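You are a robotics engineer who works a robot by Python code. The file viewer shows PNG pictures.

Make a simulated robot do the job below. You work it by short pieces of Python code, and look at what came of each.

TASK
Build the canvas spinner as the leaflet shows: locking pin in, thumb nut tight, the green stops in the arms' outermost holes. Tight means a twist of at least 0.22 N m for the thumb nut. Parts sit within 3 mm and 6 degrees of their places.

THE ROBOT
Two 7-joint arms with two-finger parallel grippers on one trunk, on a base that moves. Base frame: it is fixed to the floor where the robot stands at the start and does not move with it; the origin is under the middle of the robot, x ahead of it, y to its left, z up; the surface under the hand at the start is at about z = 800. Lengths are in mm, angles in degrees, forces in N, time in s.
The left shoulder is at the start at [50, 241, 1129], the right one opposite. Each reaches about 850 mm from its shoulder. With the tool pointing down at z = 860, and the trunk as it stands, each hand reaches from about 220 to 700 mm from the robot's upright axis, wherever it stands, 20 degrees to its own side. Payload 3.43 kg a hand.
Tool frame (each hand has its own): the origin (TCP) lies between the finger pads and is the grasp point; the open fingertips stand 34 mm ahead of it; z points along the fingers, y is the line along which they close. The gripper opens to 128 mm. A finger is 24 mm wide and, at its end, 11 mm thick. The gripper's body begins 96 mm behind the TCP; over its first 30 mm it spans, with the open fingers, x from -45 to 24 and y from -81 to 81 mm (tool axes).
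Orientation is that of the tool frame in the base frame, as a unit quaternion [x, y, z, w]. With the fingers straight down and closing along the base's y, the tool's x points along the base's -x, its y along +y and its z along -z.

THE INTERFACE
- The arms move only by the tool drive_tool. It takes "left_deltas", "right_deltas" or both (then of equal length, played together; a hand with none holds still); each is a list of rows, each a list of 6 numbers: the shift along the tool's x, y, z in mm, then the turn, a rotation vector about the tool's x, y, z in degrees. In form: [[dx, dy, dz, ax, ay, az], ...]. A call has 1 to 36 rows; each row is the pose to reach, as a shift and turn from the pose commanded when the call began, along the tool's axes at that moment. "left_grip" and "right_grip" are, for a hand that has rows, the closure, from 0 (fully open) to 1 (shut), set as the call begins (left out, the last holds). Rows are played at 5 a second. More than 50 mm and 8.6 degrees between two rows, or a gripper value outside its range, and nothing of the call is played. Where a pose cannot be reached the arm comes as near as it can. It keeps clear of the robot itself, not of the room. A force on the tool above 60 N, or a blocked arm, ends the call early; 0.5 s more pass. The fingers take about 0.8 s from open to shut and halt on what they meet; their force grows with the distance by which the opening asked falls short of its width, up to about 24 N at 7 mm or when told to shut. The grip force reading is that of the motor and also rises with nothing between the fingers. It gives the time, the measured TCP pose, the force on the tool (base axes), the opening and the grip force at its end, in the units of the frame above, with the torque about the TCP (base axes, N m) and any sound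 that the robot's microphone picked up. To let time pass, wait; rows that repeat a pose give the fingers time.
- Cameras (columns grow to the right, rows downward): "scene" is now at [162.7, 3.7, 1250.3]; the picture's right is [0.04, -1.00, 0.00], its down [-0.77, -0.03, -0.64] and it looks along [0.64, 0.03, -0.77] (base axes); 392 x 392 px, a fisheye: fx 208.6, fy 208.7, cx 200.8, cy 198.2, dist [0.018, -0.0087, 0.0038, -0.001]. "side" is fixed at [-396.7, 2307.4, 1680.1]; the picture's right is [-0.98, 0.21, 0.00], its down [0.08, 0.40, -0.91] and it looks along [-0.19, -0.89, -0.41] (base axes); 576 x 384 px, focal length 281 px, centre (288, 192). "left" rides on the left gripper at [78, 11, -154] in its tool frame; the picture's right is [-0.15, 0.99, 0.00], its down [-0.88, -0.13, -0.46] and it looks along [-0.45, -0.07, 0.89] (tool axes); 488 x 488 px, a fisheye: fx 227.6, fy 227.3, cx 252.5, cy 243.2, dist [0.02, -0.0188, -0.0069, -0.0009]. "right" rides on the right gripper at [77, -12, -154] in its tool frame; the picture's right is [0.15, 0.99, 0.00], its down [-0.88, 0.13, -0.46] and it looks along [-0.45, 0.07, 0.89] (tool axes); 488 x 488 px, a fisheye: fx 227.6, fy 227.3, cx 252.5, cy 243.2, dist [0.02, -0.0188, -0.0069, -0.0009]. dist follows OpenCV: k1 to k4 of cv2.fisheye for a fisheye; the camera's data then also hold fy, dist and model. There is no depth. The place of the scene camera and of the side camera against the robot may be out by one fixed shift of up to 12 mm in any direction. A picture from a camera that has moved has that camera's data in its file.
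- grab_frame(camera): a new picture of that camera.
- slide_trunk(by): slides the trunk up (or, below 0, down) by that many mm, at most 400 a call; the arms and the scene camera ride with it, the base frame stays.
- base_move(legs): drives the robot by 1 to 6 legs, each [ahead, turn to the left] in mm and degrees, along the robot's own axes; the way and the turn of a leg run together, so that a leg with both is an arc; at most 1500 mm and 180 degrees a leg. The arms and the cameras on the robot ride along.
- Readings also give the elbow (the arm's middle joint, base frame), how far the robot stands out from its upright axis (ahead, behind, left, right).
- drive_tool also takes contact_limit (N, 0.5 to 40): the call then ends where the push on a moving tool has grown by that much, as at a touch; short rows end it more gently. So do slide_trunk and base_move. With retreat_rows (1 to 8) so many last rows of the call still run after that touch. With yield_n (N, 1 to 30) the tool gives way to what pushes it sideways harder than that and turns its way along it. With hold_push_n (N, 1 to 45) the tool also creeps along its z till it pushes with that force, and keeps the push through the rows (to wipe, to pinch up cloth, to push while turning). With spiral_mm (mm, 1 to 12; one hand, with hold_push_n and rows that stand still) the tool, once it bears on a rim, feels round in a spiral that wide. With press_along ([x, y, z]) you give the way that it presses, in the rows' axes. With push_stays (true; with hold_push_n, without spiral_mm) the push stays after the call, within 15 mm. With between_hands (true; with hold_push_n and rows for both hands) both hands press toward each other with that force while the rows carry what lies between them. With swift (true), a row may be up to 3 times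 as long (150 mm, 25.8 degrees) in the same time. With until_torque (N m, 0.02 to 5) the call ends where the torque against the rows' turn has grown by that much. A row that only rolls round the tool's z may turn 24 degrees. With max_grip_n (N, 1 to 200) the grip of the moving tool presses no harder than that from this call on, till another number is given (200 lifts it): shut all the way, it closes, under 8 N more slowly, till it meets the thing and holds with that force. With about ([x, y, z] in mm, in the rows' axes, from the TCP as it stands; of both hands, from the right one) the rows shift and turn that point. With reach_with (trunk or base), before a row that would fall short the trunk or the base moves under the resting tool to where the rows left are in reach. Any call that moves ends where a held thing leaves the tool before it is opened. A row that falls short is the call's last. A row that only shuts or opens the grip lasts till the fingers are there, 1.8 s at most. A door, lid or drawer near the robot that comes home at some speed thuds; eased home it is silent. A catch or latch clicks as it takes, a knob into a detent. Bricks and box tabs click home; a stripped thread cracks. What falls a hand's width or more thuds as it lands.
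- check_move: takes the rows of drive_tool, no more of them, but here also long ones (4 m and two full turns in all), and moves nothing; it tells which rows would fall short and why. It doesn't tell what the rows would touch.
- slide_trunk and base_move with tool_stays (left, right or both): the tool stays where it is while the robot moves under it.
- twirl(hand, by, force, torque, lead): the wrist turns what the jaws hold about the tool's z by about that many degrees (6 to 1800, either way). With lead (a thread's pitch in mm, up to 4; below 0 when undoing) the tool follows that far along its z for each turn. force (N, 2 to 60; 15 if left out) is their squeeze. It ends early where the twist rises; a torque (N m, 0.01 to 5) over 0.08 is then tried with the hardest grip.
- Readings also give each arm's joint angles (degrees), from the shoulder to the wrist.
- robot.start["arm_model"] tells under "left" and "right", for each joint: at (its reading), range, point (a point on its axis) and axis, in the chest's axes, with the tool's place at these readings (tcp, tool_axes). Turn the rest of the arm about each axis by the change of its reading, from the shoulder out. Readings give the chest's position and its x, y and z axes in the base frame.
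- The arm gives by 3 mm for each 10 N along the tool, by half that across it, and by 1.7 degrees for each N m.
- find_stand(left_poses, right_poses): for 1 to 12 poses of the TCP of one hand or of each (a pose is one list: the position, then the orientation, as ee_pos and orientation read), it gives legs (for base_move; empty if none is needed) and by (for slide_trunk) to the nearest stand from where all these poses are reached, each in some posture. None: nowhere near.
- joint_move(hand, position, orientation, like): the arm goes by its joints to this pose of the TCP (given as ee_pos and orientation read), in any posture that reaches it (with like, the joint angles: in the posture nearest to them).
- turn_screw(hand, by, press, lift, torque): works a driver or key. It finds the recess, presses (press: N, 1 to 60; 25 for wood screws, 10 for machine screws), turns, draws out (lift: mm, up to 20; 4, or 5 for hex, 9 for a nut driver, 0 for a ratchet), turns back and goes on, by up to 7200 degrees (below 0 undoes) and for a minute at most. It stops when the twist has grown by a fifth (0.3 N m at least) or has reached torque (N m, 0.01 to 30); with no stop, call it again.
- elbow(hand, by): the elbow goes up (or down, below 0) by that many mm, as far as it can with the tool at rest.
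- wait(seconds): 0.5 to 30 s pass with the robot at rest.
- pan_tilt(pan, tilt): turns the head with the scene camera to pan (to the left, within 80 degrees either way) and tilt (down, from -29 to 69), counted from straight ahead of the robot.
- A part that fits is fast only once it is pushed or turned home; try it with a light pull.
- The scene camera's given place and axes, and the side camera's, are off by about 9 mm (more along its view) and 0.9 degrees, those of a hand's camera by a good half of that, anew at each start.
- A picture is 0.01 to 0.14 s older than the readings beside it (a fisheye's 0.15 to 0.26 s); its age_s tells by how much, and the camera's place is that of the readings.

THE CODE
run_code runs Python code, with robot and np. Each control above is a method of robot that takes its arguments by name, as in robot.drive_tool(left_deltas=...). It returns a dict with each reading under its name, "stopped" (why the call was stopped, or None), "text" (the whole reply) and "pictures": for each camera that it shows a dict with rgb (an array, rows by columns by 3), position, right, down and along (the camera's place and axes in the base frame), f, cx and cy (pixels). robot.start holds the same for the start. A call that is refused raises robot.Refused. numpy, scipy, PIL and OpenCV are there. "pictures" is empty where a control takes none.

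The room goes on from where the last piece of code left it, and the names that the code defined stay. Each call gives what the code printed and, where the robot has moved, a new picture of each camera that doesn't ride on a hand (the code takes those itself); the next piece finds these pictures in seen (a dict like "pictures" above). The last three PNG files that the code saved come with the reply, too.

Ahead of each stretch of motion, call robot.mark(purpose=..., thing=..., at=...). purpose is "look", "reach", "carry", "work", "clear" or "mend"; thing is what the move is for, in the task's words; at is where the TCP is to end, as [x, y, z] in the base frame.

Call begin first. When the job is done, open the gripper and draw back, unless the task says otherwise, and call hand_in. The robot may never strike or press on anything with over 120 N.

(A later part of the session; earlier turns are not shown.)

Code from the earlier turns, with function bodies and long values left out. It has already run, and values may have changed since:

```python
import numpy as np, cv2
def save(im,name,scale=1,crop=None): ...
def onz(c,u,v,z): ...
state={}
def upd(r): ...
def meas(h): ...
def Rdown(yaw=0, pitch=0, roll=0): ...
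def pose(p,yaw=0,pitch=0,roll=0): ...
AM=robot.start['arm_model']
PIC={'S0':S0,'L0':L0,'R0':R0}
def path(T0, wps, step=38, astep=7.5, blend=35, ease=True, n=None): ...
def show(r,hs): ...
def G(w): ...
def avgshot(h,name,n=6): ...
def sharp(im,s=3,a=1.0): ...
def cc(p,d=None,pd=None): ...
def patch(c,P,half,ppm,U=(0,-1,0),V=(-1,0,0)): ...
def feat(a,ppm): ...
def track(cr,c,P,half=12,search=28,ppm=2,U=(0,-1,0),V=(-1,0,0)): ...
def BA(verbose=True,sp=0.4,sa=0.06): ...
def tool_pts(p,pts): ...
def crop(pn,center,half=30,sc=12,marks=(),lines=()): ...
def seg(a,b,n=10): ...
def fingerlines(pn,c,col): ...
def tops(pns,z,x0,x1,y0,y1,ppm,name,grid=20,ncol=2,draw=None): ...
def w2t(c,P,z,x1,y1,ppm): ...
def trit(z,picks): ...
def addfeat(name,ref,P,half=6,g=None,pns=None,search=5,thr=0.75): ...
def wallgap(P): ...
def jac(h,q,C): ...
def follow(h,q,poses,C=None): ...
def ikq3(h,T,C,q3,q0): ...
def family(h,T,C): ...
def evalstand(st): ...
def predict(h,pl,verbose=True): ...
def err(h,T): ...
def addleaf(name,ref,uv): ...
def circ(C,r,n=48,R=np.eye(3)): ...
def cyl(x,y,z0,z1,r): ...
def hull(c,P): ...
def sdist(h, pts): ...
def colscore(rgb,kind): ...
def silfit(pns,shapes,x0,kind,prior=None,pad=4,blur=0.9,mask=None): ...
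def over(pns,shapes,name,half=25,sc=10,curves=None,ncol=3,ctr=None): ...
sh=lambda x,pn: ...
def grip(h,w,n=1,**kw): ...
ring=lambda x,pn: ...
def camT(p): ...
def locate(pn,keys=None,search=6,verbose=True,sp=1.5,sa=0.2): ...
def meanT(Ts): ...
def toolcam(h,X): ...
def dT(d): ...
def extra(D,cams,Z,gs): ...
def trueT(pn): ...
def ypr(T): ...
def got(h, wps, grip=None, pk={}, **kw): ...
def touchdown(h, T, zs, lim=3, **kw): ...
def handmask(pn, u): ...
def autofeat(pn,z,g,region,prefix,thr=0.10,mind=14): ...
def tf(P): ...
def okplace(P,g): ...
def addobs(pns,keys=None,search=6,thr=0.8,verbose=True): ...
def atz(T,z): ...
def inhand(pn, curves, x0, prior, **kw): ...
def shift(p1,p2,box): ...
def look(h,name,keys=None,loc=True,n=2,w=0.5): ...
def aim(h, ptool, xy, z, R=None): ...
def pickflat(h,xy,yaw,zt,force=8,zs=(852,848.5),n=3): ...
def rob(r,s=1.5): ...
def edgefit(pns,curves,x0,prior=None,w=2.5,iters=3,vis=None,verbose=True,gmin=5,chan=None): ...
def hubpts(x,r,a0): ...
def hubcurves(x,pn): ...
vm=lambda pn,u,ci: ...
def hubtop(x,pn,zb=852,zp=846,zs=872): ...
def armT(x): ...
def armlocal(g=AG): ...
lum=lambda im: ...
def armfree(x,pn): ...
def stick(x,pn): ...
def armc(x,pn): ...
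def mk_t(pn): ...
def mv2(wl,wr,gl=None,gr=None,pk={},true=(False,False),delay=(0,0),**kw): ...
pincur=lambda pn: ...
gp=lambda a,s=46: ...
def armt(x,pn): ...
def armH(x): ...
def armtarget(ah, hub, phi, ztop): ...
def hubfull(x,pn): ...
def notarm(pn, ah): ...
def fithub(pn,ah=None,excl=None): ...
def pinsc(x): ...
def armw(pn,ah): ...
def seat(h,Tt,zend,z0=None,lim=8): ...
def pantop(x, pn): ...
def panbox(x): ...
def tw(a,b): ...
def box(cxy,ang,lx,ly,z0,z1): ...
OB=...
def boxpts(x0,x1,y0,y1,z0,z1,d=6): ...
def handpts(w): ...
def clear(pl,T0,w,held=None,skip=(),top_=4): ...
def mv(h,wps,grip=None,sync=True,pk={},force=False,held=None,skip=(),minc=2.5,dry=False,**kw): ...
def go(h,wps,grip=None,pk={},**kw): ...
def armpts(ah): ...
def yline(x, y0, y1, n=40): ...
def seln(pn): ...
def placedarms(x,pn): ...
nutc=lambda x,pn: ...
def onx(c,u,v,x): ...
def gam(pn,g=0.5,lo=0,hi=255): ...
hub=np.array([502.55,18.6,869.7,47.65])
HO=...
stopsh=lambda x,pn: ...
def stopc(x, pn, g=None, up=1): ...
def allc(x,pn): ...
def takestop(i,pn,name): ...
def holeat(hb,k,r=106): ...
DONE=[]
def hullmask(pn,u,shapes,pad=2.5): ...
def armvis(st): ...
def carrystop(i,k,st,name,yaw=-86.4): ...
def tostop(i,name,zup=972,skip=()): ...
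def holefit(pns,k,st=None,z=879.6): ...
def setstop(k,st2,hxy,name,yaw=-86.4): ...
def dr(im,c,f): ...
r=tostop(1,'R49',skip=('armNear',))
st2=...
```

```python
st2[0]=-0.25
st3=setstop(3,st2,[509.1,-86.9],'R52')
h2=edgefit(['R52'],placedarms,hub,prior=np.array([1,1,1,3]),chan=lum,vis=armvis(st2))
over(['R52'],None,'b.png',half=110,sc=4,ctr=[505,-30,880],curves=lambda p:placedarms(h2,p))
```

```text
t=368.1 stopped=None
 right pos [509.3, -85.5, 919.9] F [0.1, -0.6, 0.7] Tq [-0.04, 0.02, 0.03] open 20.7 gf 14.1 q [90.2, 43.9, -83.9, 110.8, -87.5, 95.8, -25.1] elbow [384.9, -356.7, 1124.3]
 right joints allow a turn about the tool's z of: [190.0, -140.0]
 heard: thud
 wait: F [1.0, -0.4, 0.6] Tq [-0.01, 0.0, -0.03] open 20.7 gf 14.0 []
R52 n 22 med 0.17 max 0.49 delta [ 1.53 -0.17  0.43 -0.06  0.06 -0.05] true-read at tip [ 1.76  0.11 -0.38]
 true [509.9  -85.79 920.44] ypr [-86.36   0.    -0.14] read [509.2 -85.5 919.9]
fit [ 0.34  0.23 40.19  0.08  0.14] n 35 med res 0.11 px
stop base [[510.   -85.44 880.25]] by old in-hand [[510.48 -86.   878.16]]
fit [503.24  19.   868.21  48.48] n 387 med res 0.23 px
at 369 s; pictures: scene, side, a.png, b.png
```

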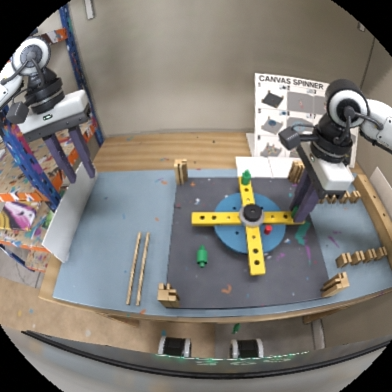

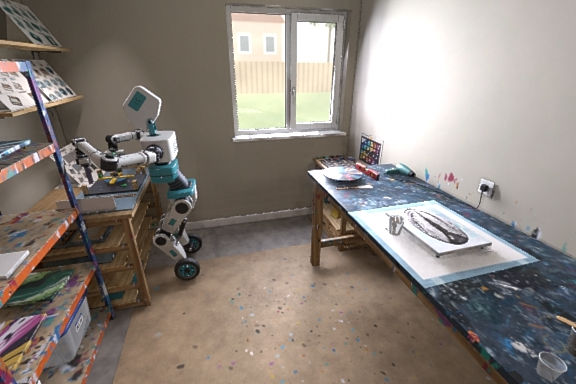

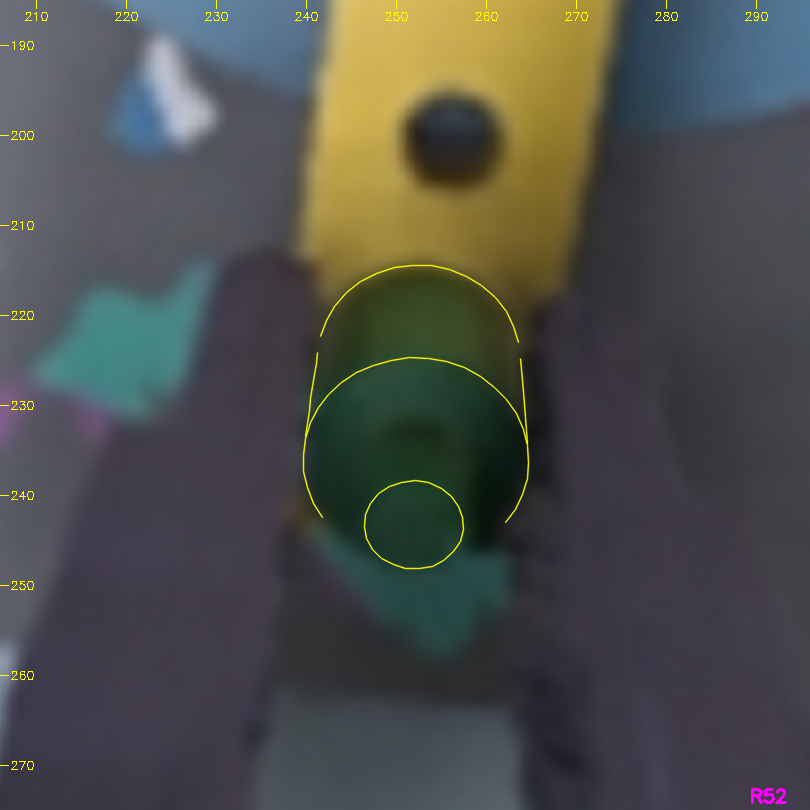

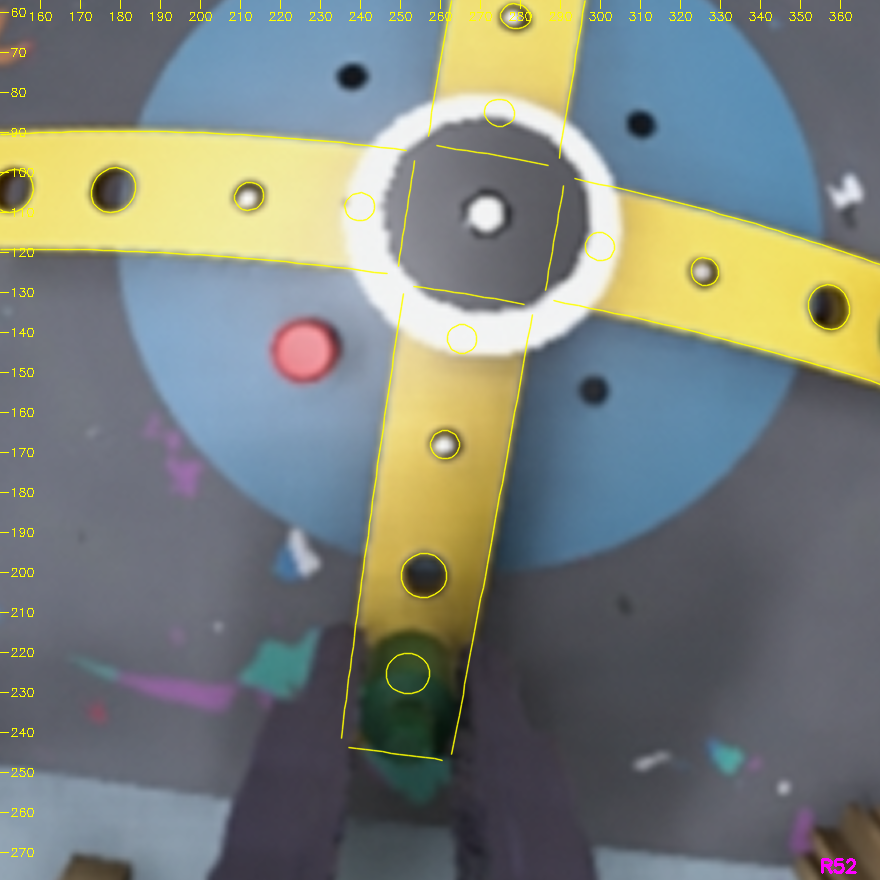

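```python
look('left','L46',w=0.8,n=4);avgshot('scene','S11',4);look('right','R53',w=0,n=3);p=robot.grab_frame(camera='side')['pictures']['side']
save(PIC['S11'],'a.png',3)
save(PIC['R53'],'b.png',2)
save(PIC['L46'],'c.png',6,(20,40,180,250))
```

```text
wait: F [-0.2, 0.7, 0.8] Tq [0.02, 0.0, 0.03] open 35.5 gf 0.0 []
L46 n 11 med 0.10 max 0.32 delta [ 0.48  0.21 -0.27  0.08 -0.01 -0.07] true-read at tip [-0.27  0.39  0.23]
 true [ 514.73  381.56 1011.6 ] ypr [20.13  0.06 -0.05] read [ 514.9  381.1 1011.1]
R53 n 22 med 0.17 max 0.47 delta [ 1.56 -0.11  0.48 -0.04  0.05 -0.05] true-read at tip [ 1.76  0.11 -0.42]
 true [509.91 -85.8  920.4 ] ypr [-86.35  -0.02  -0.15] read [509.2 -85.5 919.9]
at 370 s; pictures: scene, side, a.png, b.png, c.png
```

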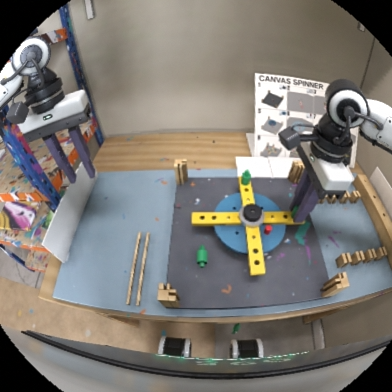

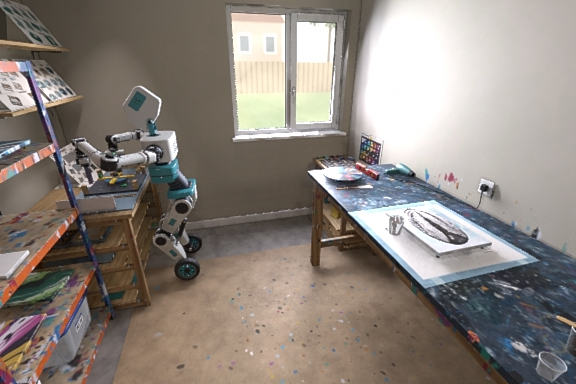

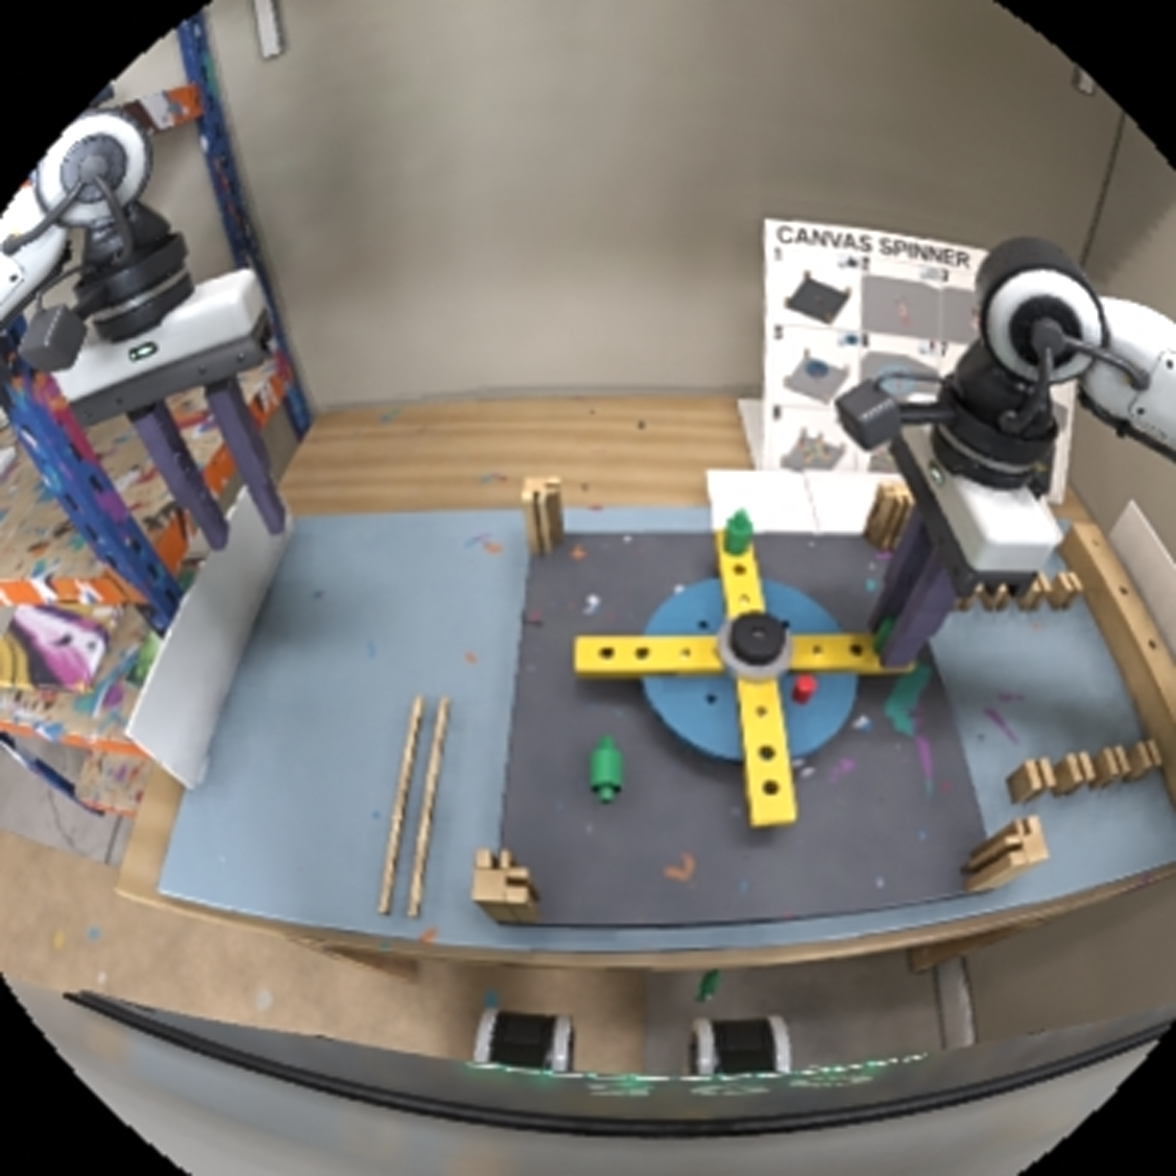

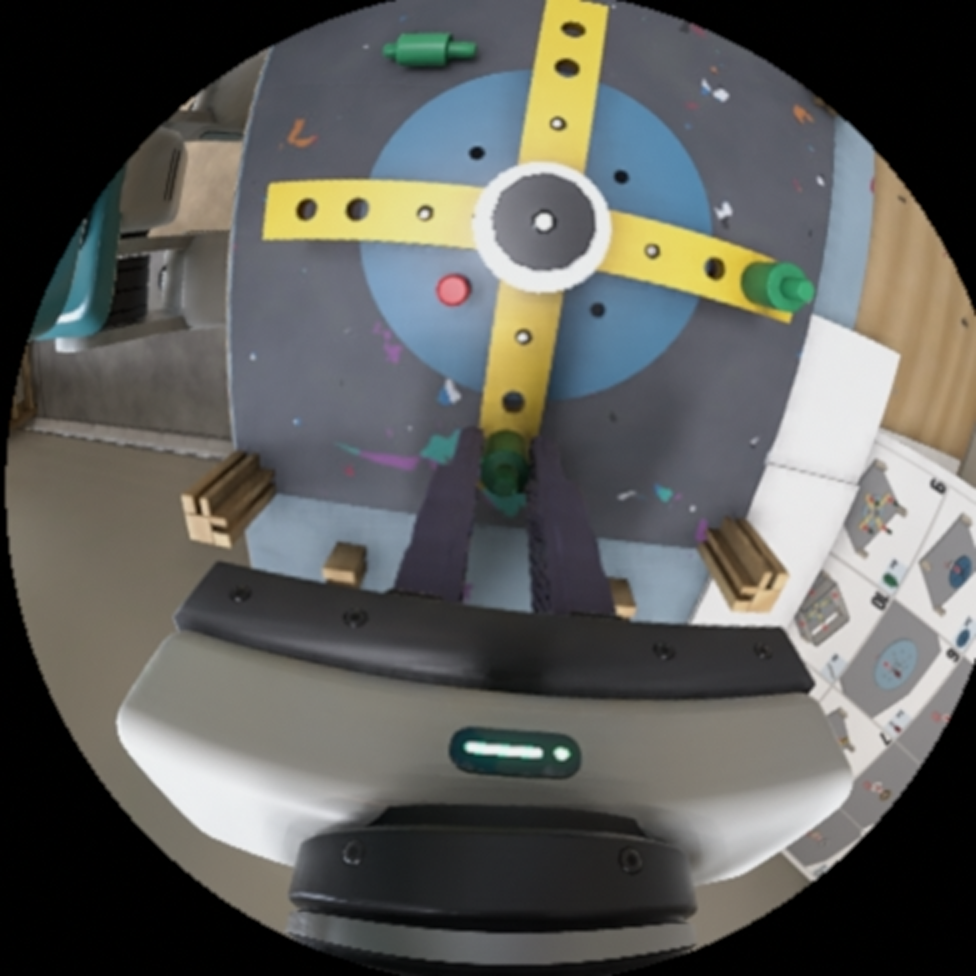

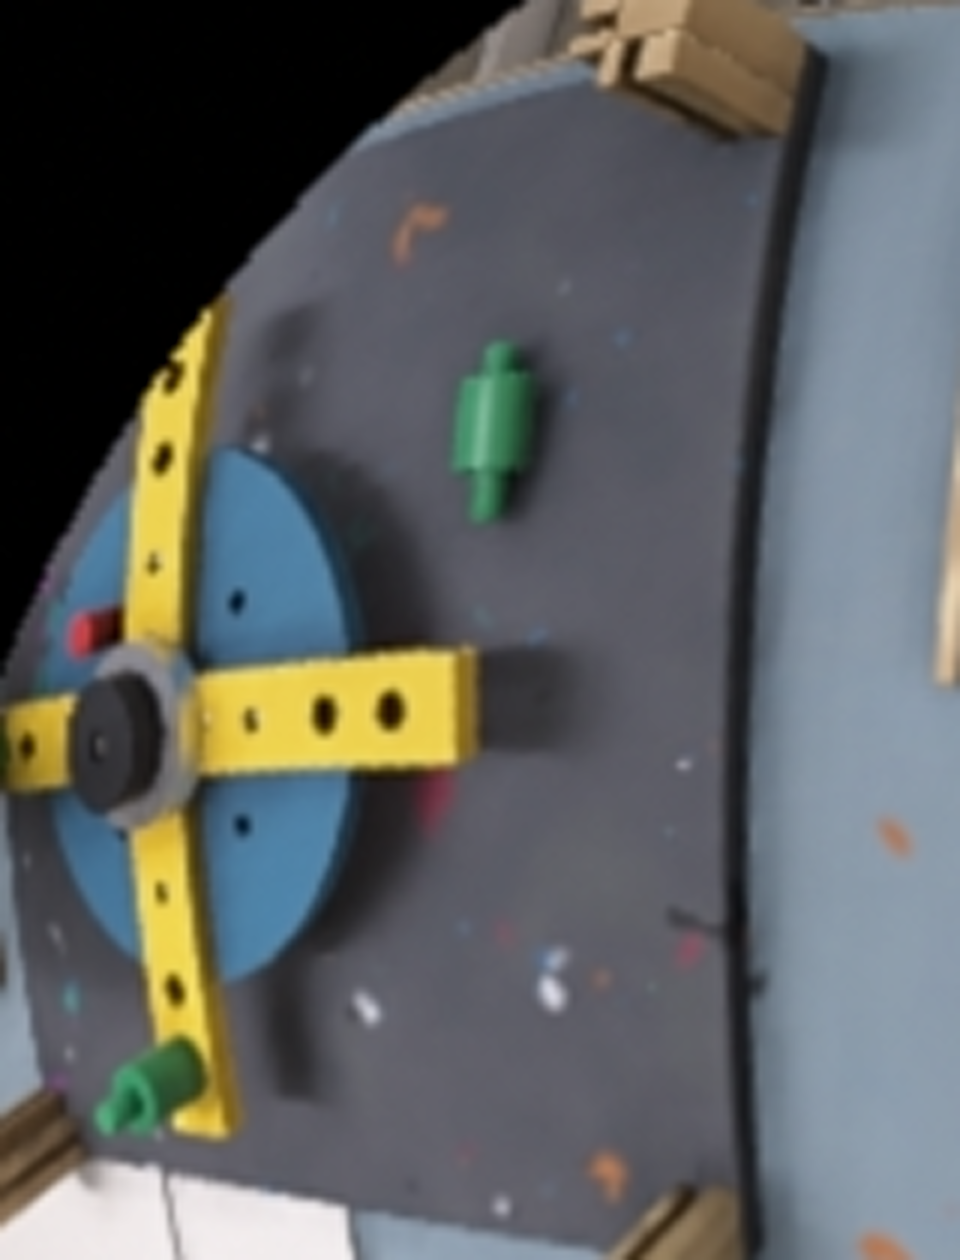

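```python
locate('S11',search=6)
c=cc('S11');print('scene cam',c['position'])
for z in (11,100,200,300,400):
    a=onz(c,233,332.5,z);b=onz(c,239,324,z);print(z,a.round(),b.round(),np.linalg.norm(a-b).round())
ps=avgshot('side','D1',6)
save(PIC['S11'],'a.png',10,(200,300,290,365))
save(PIC['D1'],'b.png',7,(90,200,230,320))
tops(['R53','L46'],838.5,370,470,85,155,8,'c.png',grid=10)
print({h:np.array(AM[h]['range']).tolist() for h in AM})
```

```text
S11 n 17 med 0.10 max 0.37 delta [-0.28  0.45 -0.07 -0.05 -0.12  0.01] true-read at tip [-0.64  1.23 -0.63]
scene cam [ 241.85   99.66 1245.1 ]
11 [323. -47.  11.] [373. -80.  11.] 60.0
100 [317. -37. 100.] [364. -67. 100.] 56.0
200 [310. -25. 200.] [353. -52. 200.] 51.0
300 [304. -13. 300.] [342. -38. 300.] 46.0
400 [297.  -1. 400.] [332. -23. 400.] 41.0
{'left': [[-66.0, 170.0], [-23.0, 147.0], [-147.0, 147.0], [2.0, 144.0], [-164.0, 164.0], [-115.0, 115.0], [-172.0, 172.0]], 'right': [[-66.0, 170.0], [-23.0, 147.0], [-147.0, 147.0], [2.0, 144.0], [-164.0, 164.0], [-115.0, 115.0], [-172.0, 172.0]]}
at 370 s; pictures: a.png, b.png, c.png
```

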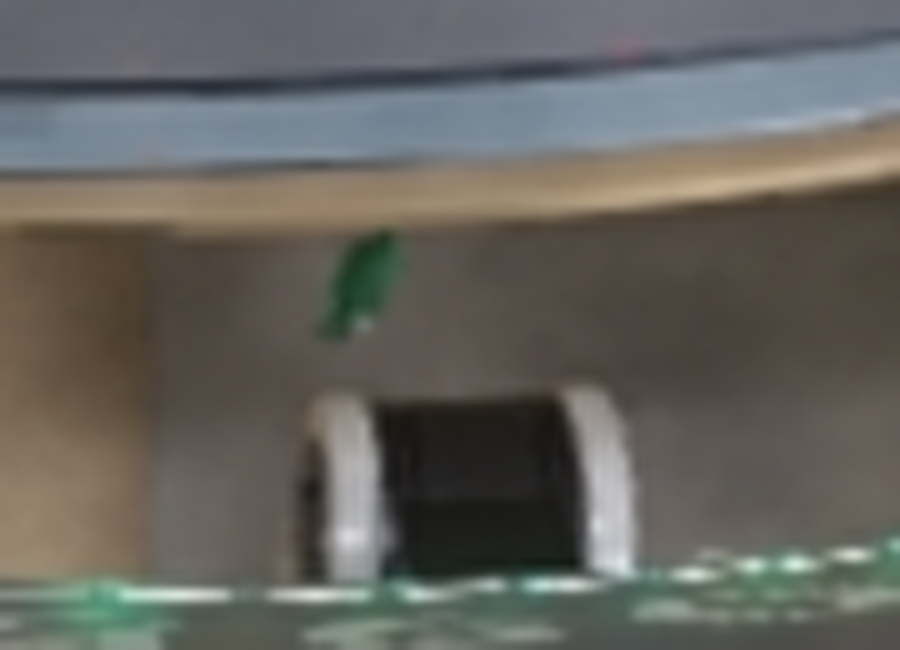

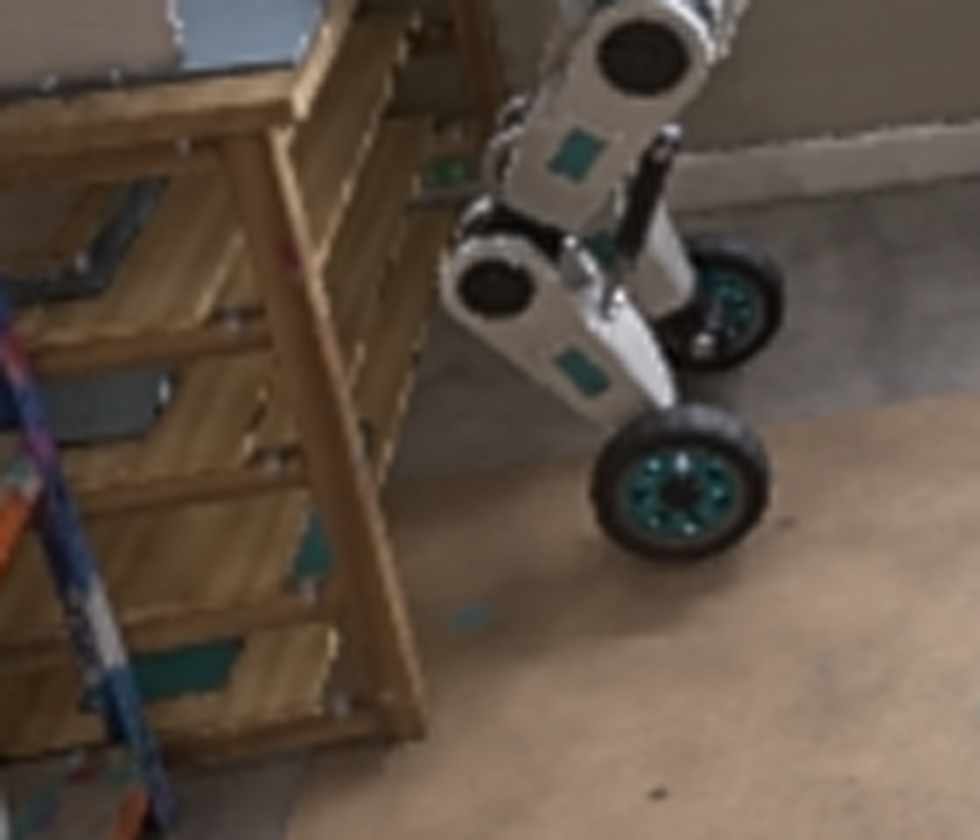

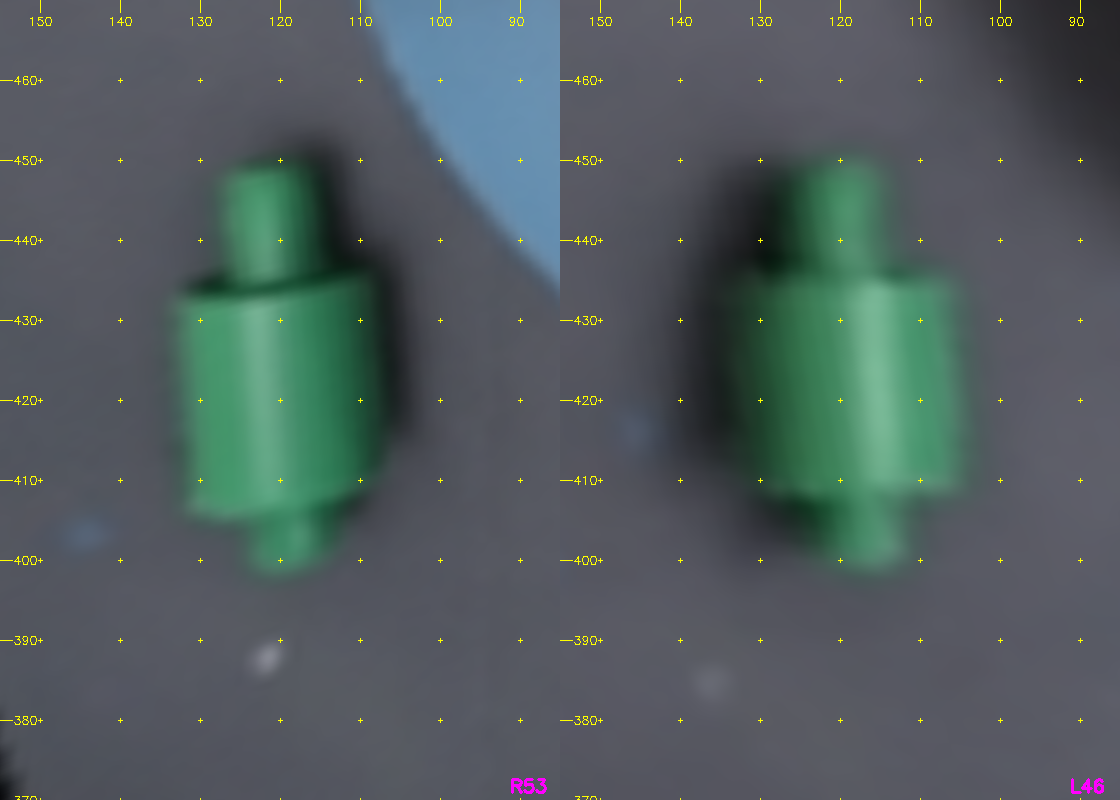

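```python
robot.mark(purpose='clear',thing='green stop',at=[470,-250,1010])
r=robot.drive_tool(right_deltas=[[0,0,-0.7,0,0,0],[0,0,-1.4,0,0,0]]);upd(r);show(r,['right'])
grip('right',36)
DONE[:]=[0,3];OB['pstop3']=box([509.3,-86.7],3,22,22,880,919);OB.pop('pstop1');OB.pop('pstop2')
T0=meas('right')
r=go('right',[atz(T0,985),pose([480,-215,1010],-86.4)],pk=dict(blend=20,step=36),skip=('armRight',),minc=2)
look('right','R54',n=4)
s=edgefit(['R54'],lambda x,p:stopc(x,p),[509.3,-86.7,879.8,0,0],prior=np.array([1,1,3,2,2]),w=2,iters=4,vis=vm,gmin=3)
save(PIC['R54'],'a.png',2)
```

```text
t=370.4 stopped=None
 right pos [507.4, -85.5, 920.9] F [-0.3, 0.0, -0.1] Tq [-0.06, 0.0, 0.02] open 20.7 gf 13.9 q [90.3, 43.7, -83.8, 110.8, -87.4, 96.0, -25.0] elbow [381.0, -355.0, 1126.4]
 right joints allow a turn about the tool's z of: [190.0, -140.0]
t=371.2 stopped=None
 right pos [509.2, -85.3, 922.6] F [0.0, 0.0, -0.5] Tq [0.03, 0.01, 0.02] open 36.0 gf 0.1 q [90.4, 43.6, -83.8, 110.5, -87.3, 96.1, -25.1] elbow [382.9, -353.9, 1125.3]
 right joints allow a turn about the tool's z of: [190.0, -140.0]
 pred right end q [ 98.  65. -76. 114. -78. 108. -40.] elbow [ 294. -431. 1150.] min margin 7 max err 0.2 min wall gap 126 rows 7
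 clearance: pstop3 7@0.11, hub 30@0.00, lockpin 53@0.00, clamp 64@0.00
t=373.0 stopped=None
 right pos [482.3, -214.9, 1009.1] F [0.2, 0.4, -0.2] Tq [0.01, -0.03, -0.02] open 36.0 gf 0.0 q [97.7, 64.9, -75.9, 113.8, -77.9, 107.6, -40.9] elbow [293.2, -430.2, 1148.4]
 right joints allow a turn about the tool's z of: [210.0, -130.0]
 wait: F [-0.2, 0.3, 0.7] Tq [-0.03, 0.0, -0.01] open 36.0 gf 0.0 []
R54 n 20 med 0.09 max 0.27 delta [ 1.75  0.39  0.75 -0.07  0.03  0.03] true-read at tip [ 2.01 -0.52 -0.39]
 true [ 482.7  -214.99 1009.63] ypr [-86.41   0.05   0.02] read [ 482.5 -214.6 1008.9]
fit [510.24 -86.6  885.05   3.2   -3.87] n 81 med res 0.09 px
at 374 s; pictures: scene, side, a.png
```

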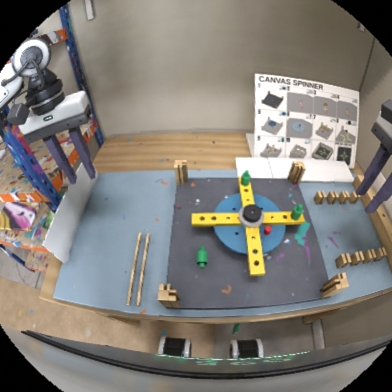

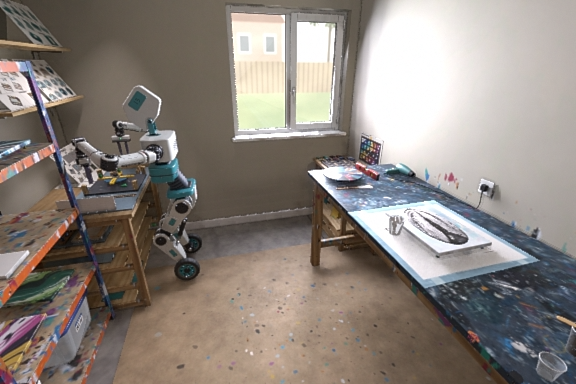

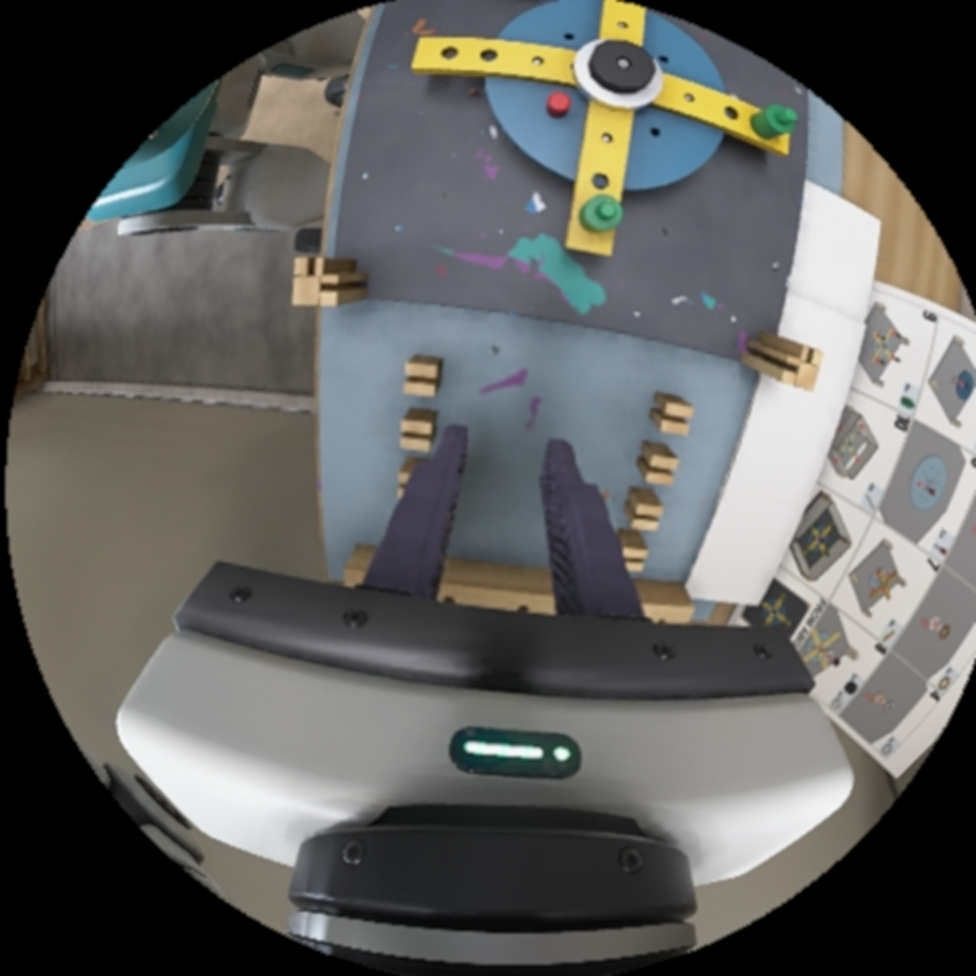

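```python
look('left','L47',w=0,n=6);avgshot('scene','S12',6);locate('S12')
h2=edgefit(['R54','L47'],placedarms,hub,prior=np.array([1,1,1,3]),chan=lum,vis=armvis(None))
for k,xy in((3,[509.5,-86.7]),(0,[608.2,24.5])):
    s=edgefit(['R54','L47','S12'],lambda x,p:stopc(x,p),[*xy,879.8,0,0],prior=np.array([1,1,3,2,2]),w=2,iters=4,vis=vm,gmin=3)
    over(['R54','L47','S12'],None,'a%d.png'%k,half=18,sc=14,ctr=[*xy,895],curves=lambda p:stopc([*s[:2],879.8],p))
```

```text
L47 n 12 med 0.09 max 0.33 delta [ 0.66  0.01 -0.26  0.07 -0.01 -0.09] true-read at tip [-0.46  0.52  0.14]
 true [ 514.63  381.7  1011.51] ypr [20.16  0.06 -0.07] read [ 514.9  381.1 1011.1]
S12 n 20 med 0.11 max 0.31 delta [-0.56  0.19 -0.31 -0.07 -0.1   0.03] true-read at tip [-0.84  1.38 -0.43]
fit [503.26  18.99 869.19  48.59] n 633 med res 0.20 px
fit [510.75 -86.05 880.07  -1.23  -0.71] n 150 med res 0.17 px
fit [608.75  25.47 879.54   0.5   -1.66] n 195 med res 0.19 px
at 374 s; pictures: a3.png, a0.png
```

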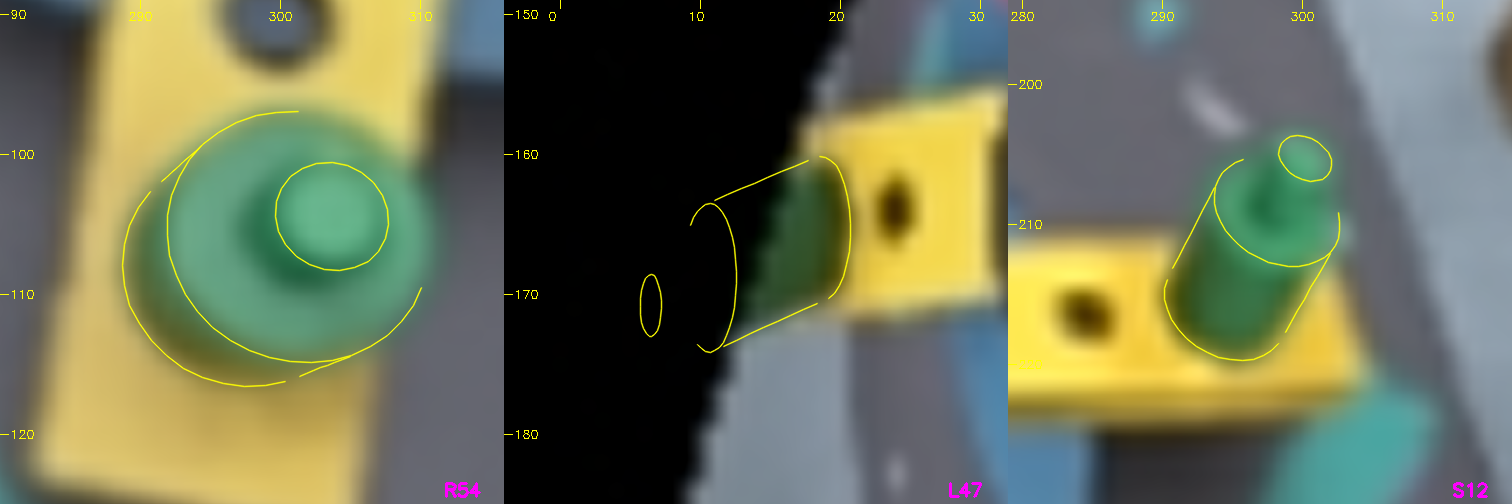

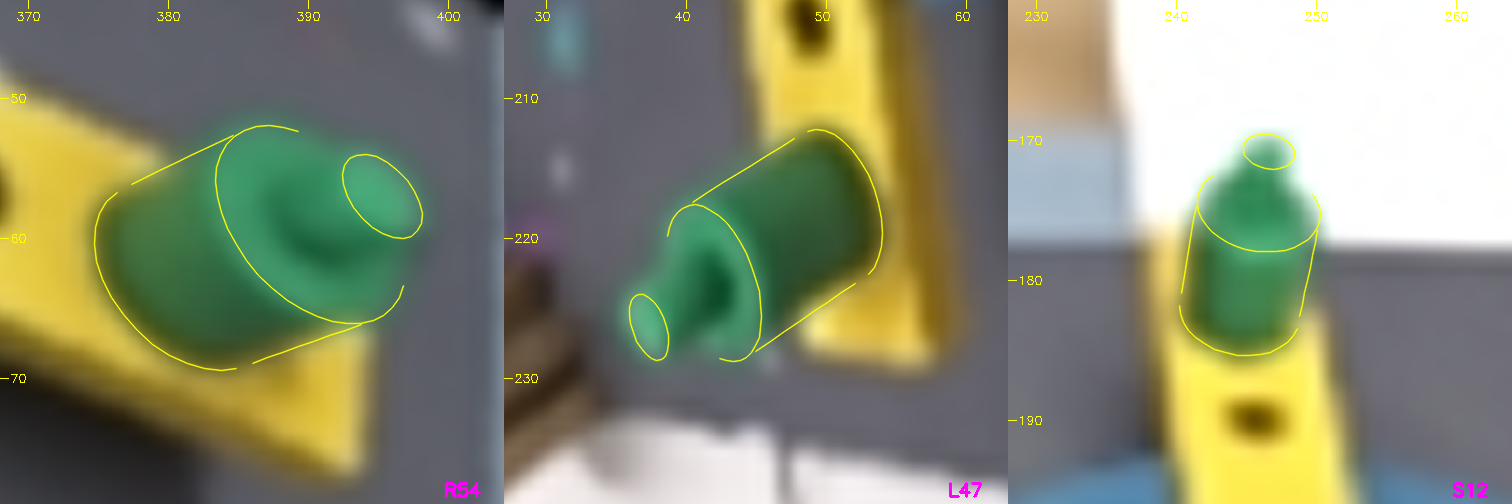

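```python
hub=np.array([503.0,18.8,869.7,48.55]);HO=[holeat(hub,k) for k in range(4)]
GG=np.array([10.9,26.3,4.9,13.7,4.9,9.0]) # body r, body len, neck r, neck len, peg r, peg len
def frame(ax):
    ax=np.array(ax,float);ax/=np.linalg.norm(ax);e=np.cross(ax,[0.3,0.9,0.1]);e/=np.linalg.norm(e);return np.c_[e,np.cross(ax,e),ax]
def sshapes(O,ax,g=None):
    g=GG if g is None else g;R=frame(ax);O=np.array(O,float);ax=R[:,2]
    return [np.vstack([circ(O+ax*a,r,24,R),circ(O+ax*b,r,24,R)]) for a,b,r in((0,g[1],g[0]),(g[1],g[1]+g[3],g[2]),(-g[5],0,g[4]))]
def scurves(O,ax,pn,g=None):
    g=GG if g is None else g;O=np.array(O,float);ax=np.array(ax,float);ax=ax/np.linalg.norm(ax)
    v=cc(pn)['position']-O;h=v@ax;v=v-ax*h;L=np.linalg.norm(v);e1=v/L;e2=np.cross(ax,e1)
    def arc(r,hh,a0,a1,n): a=np.radians(np.linspace(a0,a1,n));return O+ax*hh+r*(np.outer(np.cos(a),e1)+np.outer(np.sin(a),e2))
    C=[arc(g[0],0,-85,85,14),arc(g[0],g[1],-85,85,14)]
    for r,a,b in((g[0],1.5,g[1]-1.5),(g[2],g[1]+2,g[1]+g[3]-1.5),(g[4],-g[5]+1.5,-1)):
        am=np.degrees(np.arccos(min(r/L,.99)))
        for s in(-1,1): C.append(seg(arc(r,a,s*am,s*am,1)[0],arc(r,b,s*am,s*am,1)[0],8 if r>8 else 4))
    C.append(arc(g[2]-.3,g[1]+g[3],*((110,250) if h>g[1]+g[3] else (-70,70)),8));C.append(arc(g[4]-.5,-g[5],*((110,250) if h<-g[5] else (-70,70)),8))
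    return C
dirz=lambda a,e=0:np.array([np.cos(np.radians(a))*np.cos(np.radians(e)),np.sin(np.radians(a))*np.cos(np.radians(e)),np.sin(np.radians(e))])
pns=['R53','L46','L47']
ly=edgefit(pns,lambda x,p:scurves(x[:3],dirz(x[3]),p,x[4:]),np.r_[408.5,118.8,838.5,4,GG],prior=np.r_[3,3,1,5,[1]*6],w=2,iters=4,vis=vm,gmin=3)
over(pns,None,'a.png',half=22,sc=12,curves=lambda p:scurves(ly[:3],dirz(ly[3]),p,ly[4:]))
print(Rdown(184,30).round(2));print(Rdown(90,-60).round(2))
```

```text
fit [409.67 118.69 841.48   4.12   8.8   25.72   3.19  13.53   3.13   9.13] n 233 med res 0.23 px
[[ 0.86  0.07 -0.5 ]
 [ 0.06 -1.   -0.03]
 [-0.5   0.   -0.87]]
[[-0.   -1.   -0.  ]
 [-0.5   0.   -0.87]
 [ 0.87  0.   -0.5 ]]
at 374 s; pictures: a.png
```

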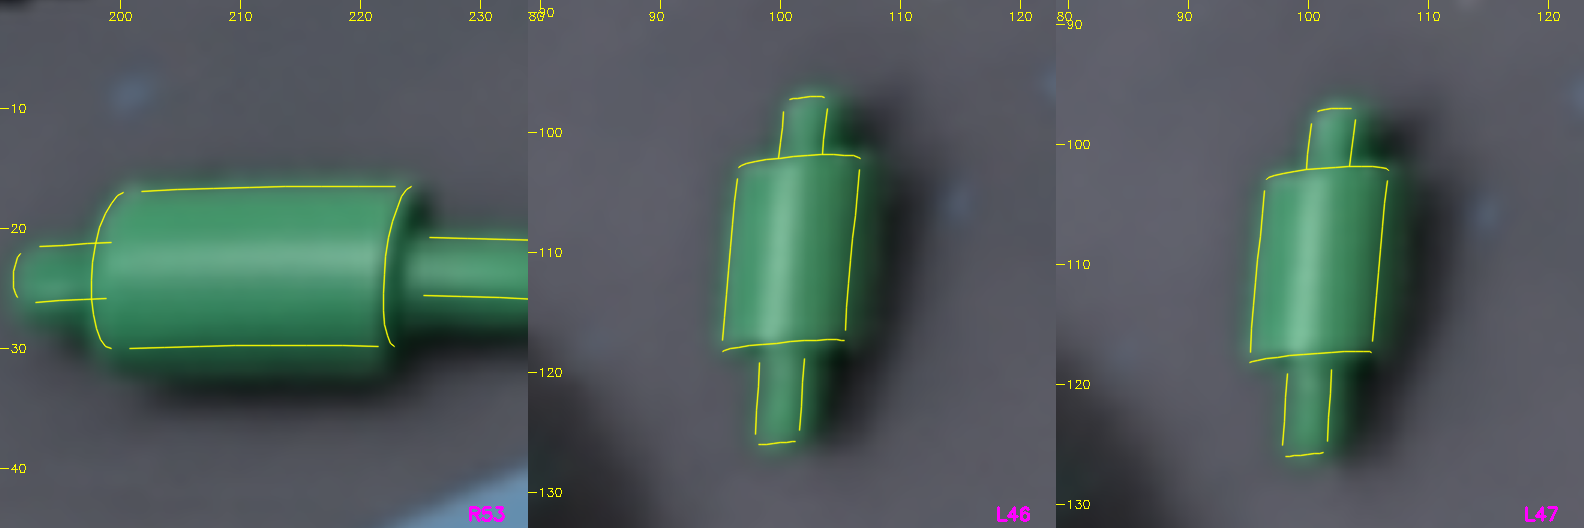

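```python
ly=silfit(pns,lambda x,p:sshapes(x[:3],dirz(x[3]),x[4:]),np.r_[409,118.8,838.5,4,GG],'green',prior=np.r_[3,3,1,5,[1]*6]);print(ly)
over(pns,lambda p:sshapes(ly[:3],dirz(ly[3]),ly[4:]),'a.png',half=24,sc=11)
GG=np.array([11,26,5,14,4.9,9.])
def liegrasp(O,az,t,yawadd=180,s=14.5,d=31.0):
    # tool pose for a lying stop: base centre O, neck toward azimuth az, tilt t toward the peg end
    R=Rdown(az+yawadd,t if yawadd==180 else -t);T=np.eye(4);T[:3,:3]=R;T[:3,3]=np.array(O)+dirz(az)*s-R[:,2]*d;return T
def back(T,d): A=T.copy();A[:3,3]-=T[:3,2]*d;return A
Tg=liegrasp([ly[0],ly[1],838.5],ly[3],30);print(Tg[:3,3])
OB['plate']
T0=meas('left');Hv=back(Tg,32);Hv[2,3]+=10;B=back(Tg,50);B[2,3]+=75;B[1,3]+=25
M=pose([480,270,1010],110,10)
go('left',[M,B,Hv,Tg],grip=38,pk=dict(blend=25),dry=True)
```

```text
[409.43 118.65 838.35   3.89  11.29  25.51   5.94  14.01   5.54   8.74]
[439.36 120.68 865.35]
 pred left end q [  92.   16. -102.   86.  -59.   89.   69.] elbow [ 429.  394. 1130.] min margin 7 max err 0.3 min wall gap 942 rows 27
 clearance: hub -6@0.98, plate 1@0.98, armLeft 18@0.98, nut 36@0.98
NOT MOVED: every row is in reach
at 374 s; pictures: scene, side, a.png
```

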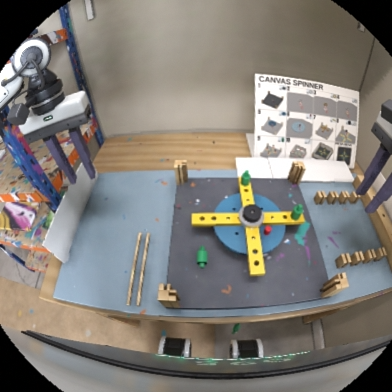

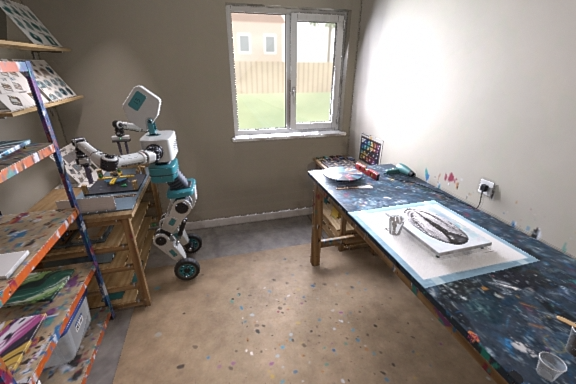

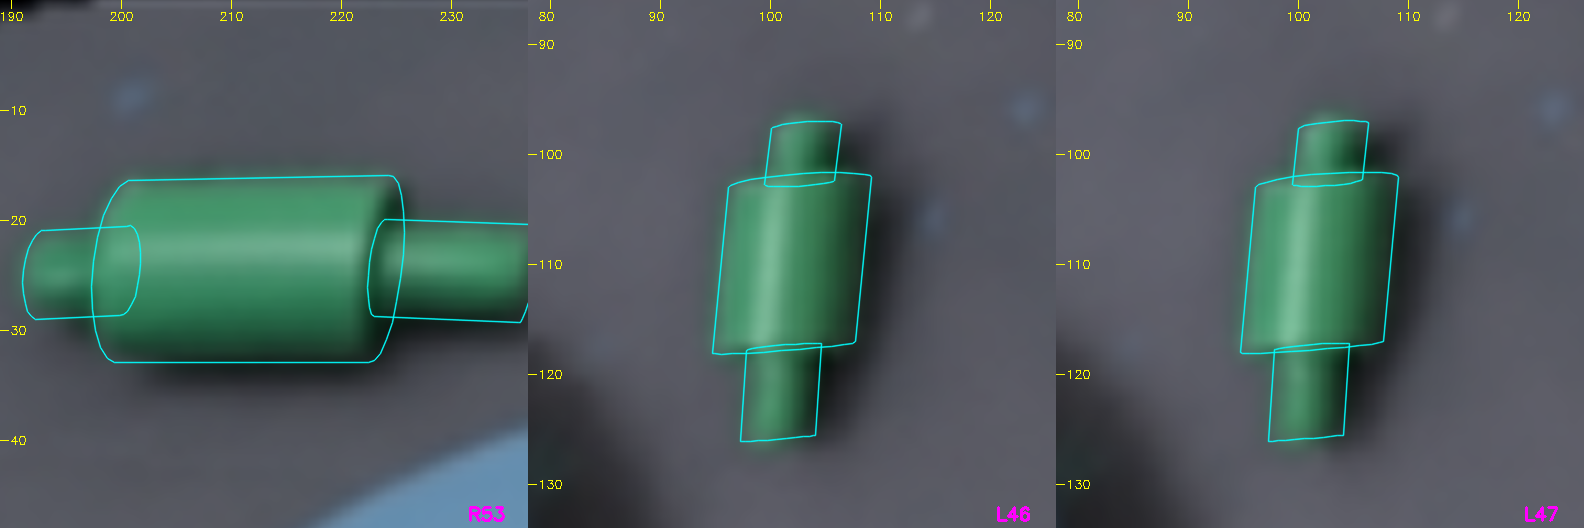

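```python
OB.pop('hub')
for k in range(6): OB['disc%d'%k]=box(hub[:2],30*k,148,38,845,870)
def simchain(h,Ts,q0=None,C=None,pk={}):
    q=state[h+'_joint angles'] if q0 is None else q0;rg=np.array(AM[h]['range'])
    for a,b in zip(Ts[:-1],Ts[1:]):
        o=follow(h,q,path(a,[b],**pk),C);q=o[-1][0]
        print('  ->',b[:3,3].round(),'q',q.round(),'elbow',o[-1][1].round(),'err %.1f'%max(e for _,_,e in o),'margin %.0f'%min(np.min(np.minimum(x-rg[:,0],rg[:,1]-x)) for x,_,_ in o))
    return q
def standpose(Ot,axt,hxy,zb,az):
    # tool pose that stands the held stop (base Ot, axis axt in the tool frame) upright over hxy, the tool pointing to azimuth az
    a=np.array(axt,float)/np.linalg.norm(axt);z=np.array([0,0,1.]);f=z-a*(z@a);f/=np.linalg.norm(f)
    R=np.c_[[0,0,1.],dirz(az),np.cross([0,0,1.],dirz(az))]@np.c_[a,f,np.cross(a,f)].T
    T=np.eye(4);T[:3,:3]=R;T[:3,3]=np.r_[hxy,zb]-R@np.array(Ot);return T
Ti=np.linalg.inv(Tg);Ot=(Ti@np.r_[ly[:2],838.5,1])[:3];axt=Ti[:3,:3]@dirz(ly[3]);print(Ot,axt)
for az in(-90,-75,-60):
    Tp=standpose(Ot,axt,HO[1],905,az);print(az,ypr(Tp),Tp[:3,3])
    L1=back(Tg,25);L1[2,3]+=85
    simchain('left',[T0,M,B,Tg,L1,Tp,atz(Tp,Tp[2,3]-25)])
go('left',[M,B,Hv,Tg],grip=38,pk=dict(blend=25),dry=True)
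```

```text
[-12.56  -0.    38.25] [ 0.87  0.   -0.5 ]
-90 [ 90. -60.   0.] [496.44 151.44 935.  ]
  -> [ 480.  270. 1010.] q [106.  38. -88. 107. -74. 108.  -1.] elbow [ 370.  502. 1198.] err 0.3 margin 7
  -> [464. 147. 984.] q [102.  19. -96.  82. -51. 102.  68.] elbow [ 419.  408. 1187.] err 0.3 margin 7
  -> [439. 121. 865.] q [  92.   16. -102.   86.  -59.   89.   69.] elbow [ 429.  394. 1130.] err 0.2 margin 15
  -> [452. 122. 972.] q [101.  16. -96.  83. -51.  99.  71.] elbow [ 424.  393. 1182.] err 0.3 margin 16
  -> [496. 151. 935.] q [ 64.  57. -72. 111. -57.  49. -58.] elbow [ 290.  575. 1052.] err 0.3 margin 18
  -> [496. 151. 910.] q [ 62.  56. -73. 110. -58.  48. -61.] elbow [ 289.  573. 1042.] err 0.0 margin 34
-75 [105. -60.   0.] [489.49 150.53 935.  ]
  -> [ 480.  270. 1010.] q [106.  38. -88. 107. -74. 108.  -1.] elbow [ 370.  502. 1198.] err 0.3 margin 7
  -> [464. 147. 984.] q [102.  19. -96.  82. -51. 102.  68.] elbow [ 419.  408. 1187.] err 0.3 margin 7
  -> [439. 121. 865.] q [  92.   16. -102.   86.  -59.   89.   69.] elbow [ 429.  394. 1130.] err 0.2 margin 15
  -> [452. 122. 972.] q [101.  16. -96.  83. -51.  99.  71.] elbow [ 424.  393. 1182.] err 0.3 margin 16
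  -> [489. 151. 935.] q [ 73.  64. -85. 125. -74.  29. -33.] elbow [ 267.  595. 1081.] err 0.1 margin 16
  -> [489. 151. 910.] q [ 69.  63. -86. 123. -74.  27. -37.] elbow [ 268.  593. 1072.] err 0.0 margin 21
-60 [120. -60.   0.] [483.01 147.85 935.  ]
  -> [ 480.  270. 1010.] q [106.  38. -88. 107. -74. 108.  -1.] elbow [ 370.  502. 1198.] err 0.3 margin 7
  -> [464. 147. 984.] q [102.  19. -96.  82. -51. 102.  68.] elbow [ 419.  408. 1187.] err 0.3 margin 7
  -> [439. 121. 865.] q [  92.   16. -102.   86.  -59.   89.   69.] elbow [ 429.  394. 1130.] err 0.2 margin 15
  -> [452. 122. 972.] q [101.  16. -96.  83. -51.  99.  71.] elbow [ 424.  393. 1182.] err 0.3 margin 16
  -> [483. 148. 935.] q [  83.   65.  -99.  136. -128.   24.   28.] elbow [ 266.  598. 1103.] err 0.0 margin 7
  -> [483. 148. 910.] q [  78.   65.  -99.  135. -135.   22.   30.] elbow [ 267.  596. 1090.] err 0.0 margin 9
 pred left end q [  92.   16. -102.   86.  -59.   89.   69.] elbow [ 429.  394. 1130.] min margin 7 max err 0.3 min wall gap 942 rows 27
 clearance: plate 1@0.98, disc4 5@0.98, disc5 12@0.98, armLeft 18@0.98
NOT MOVED: every row is in reach
at 374 s; pictures: scene, side
```

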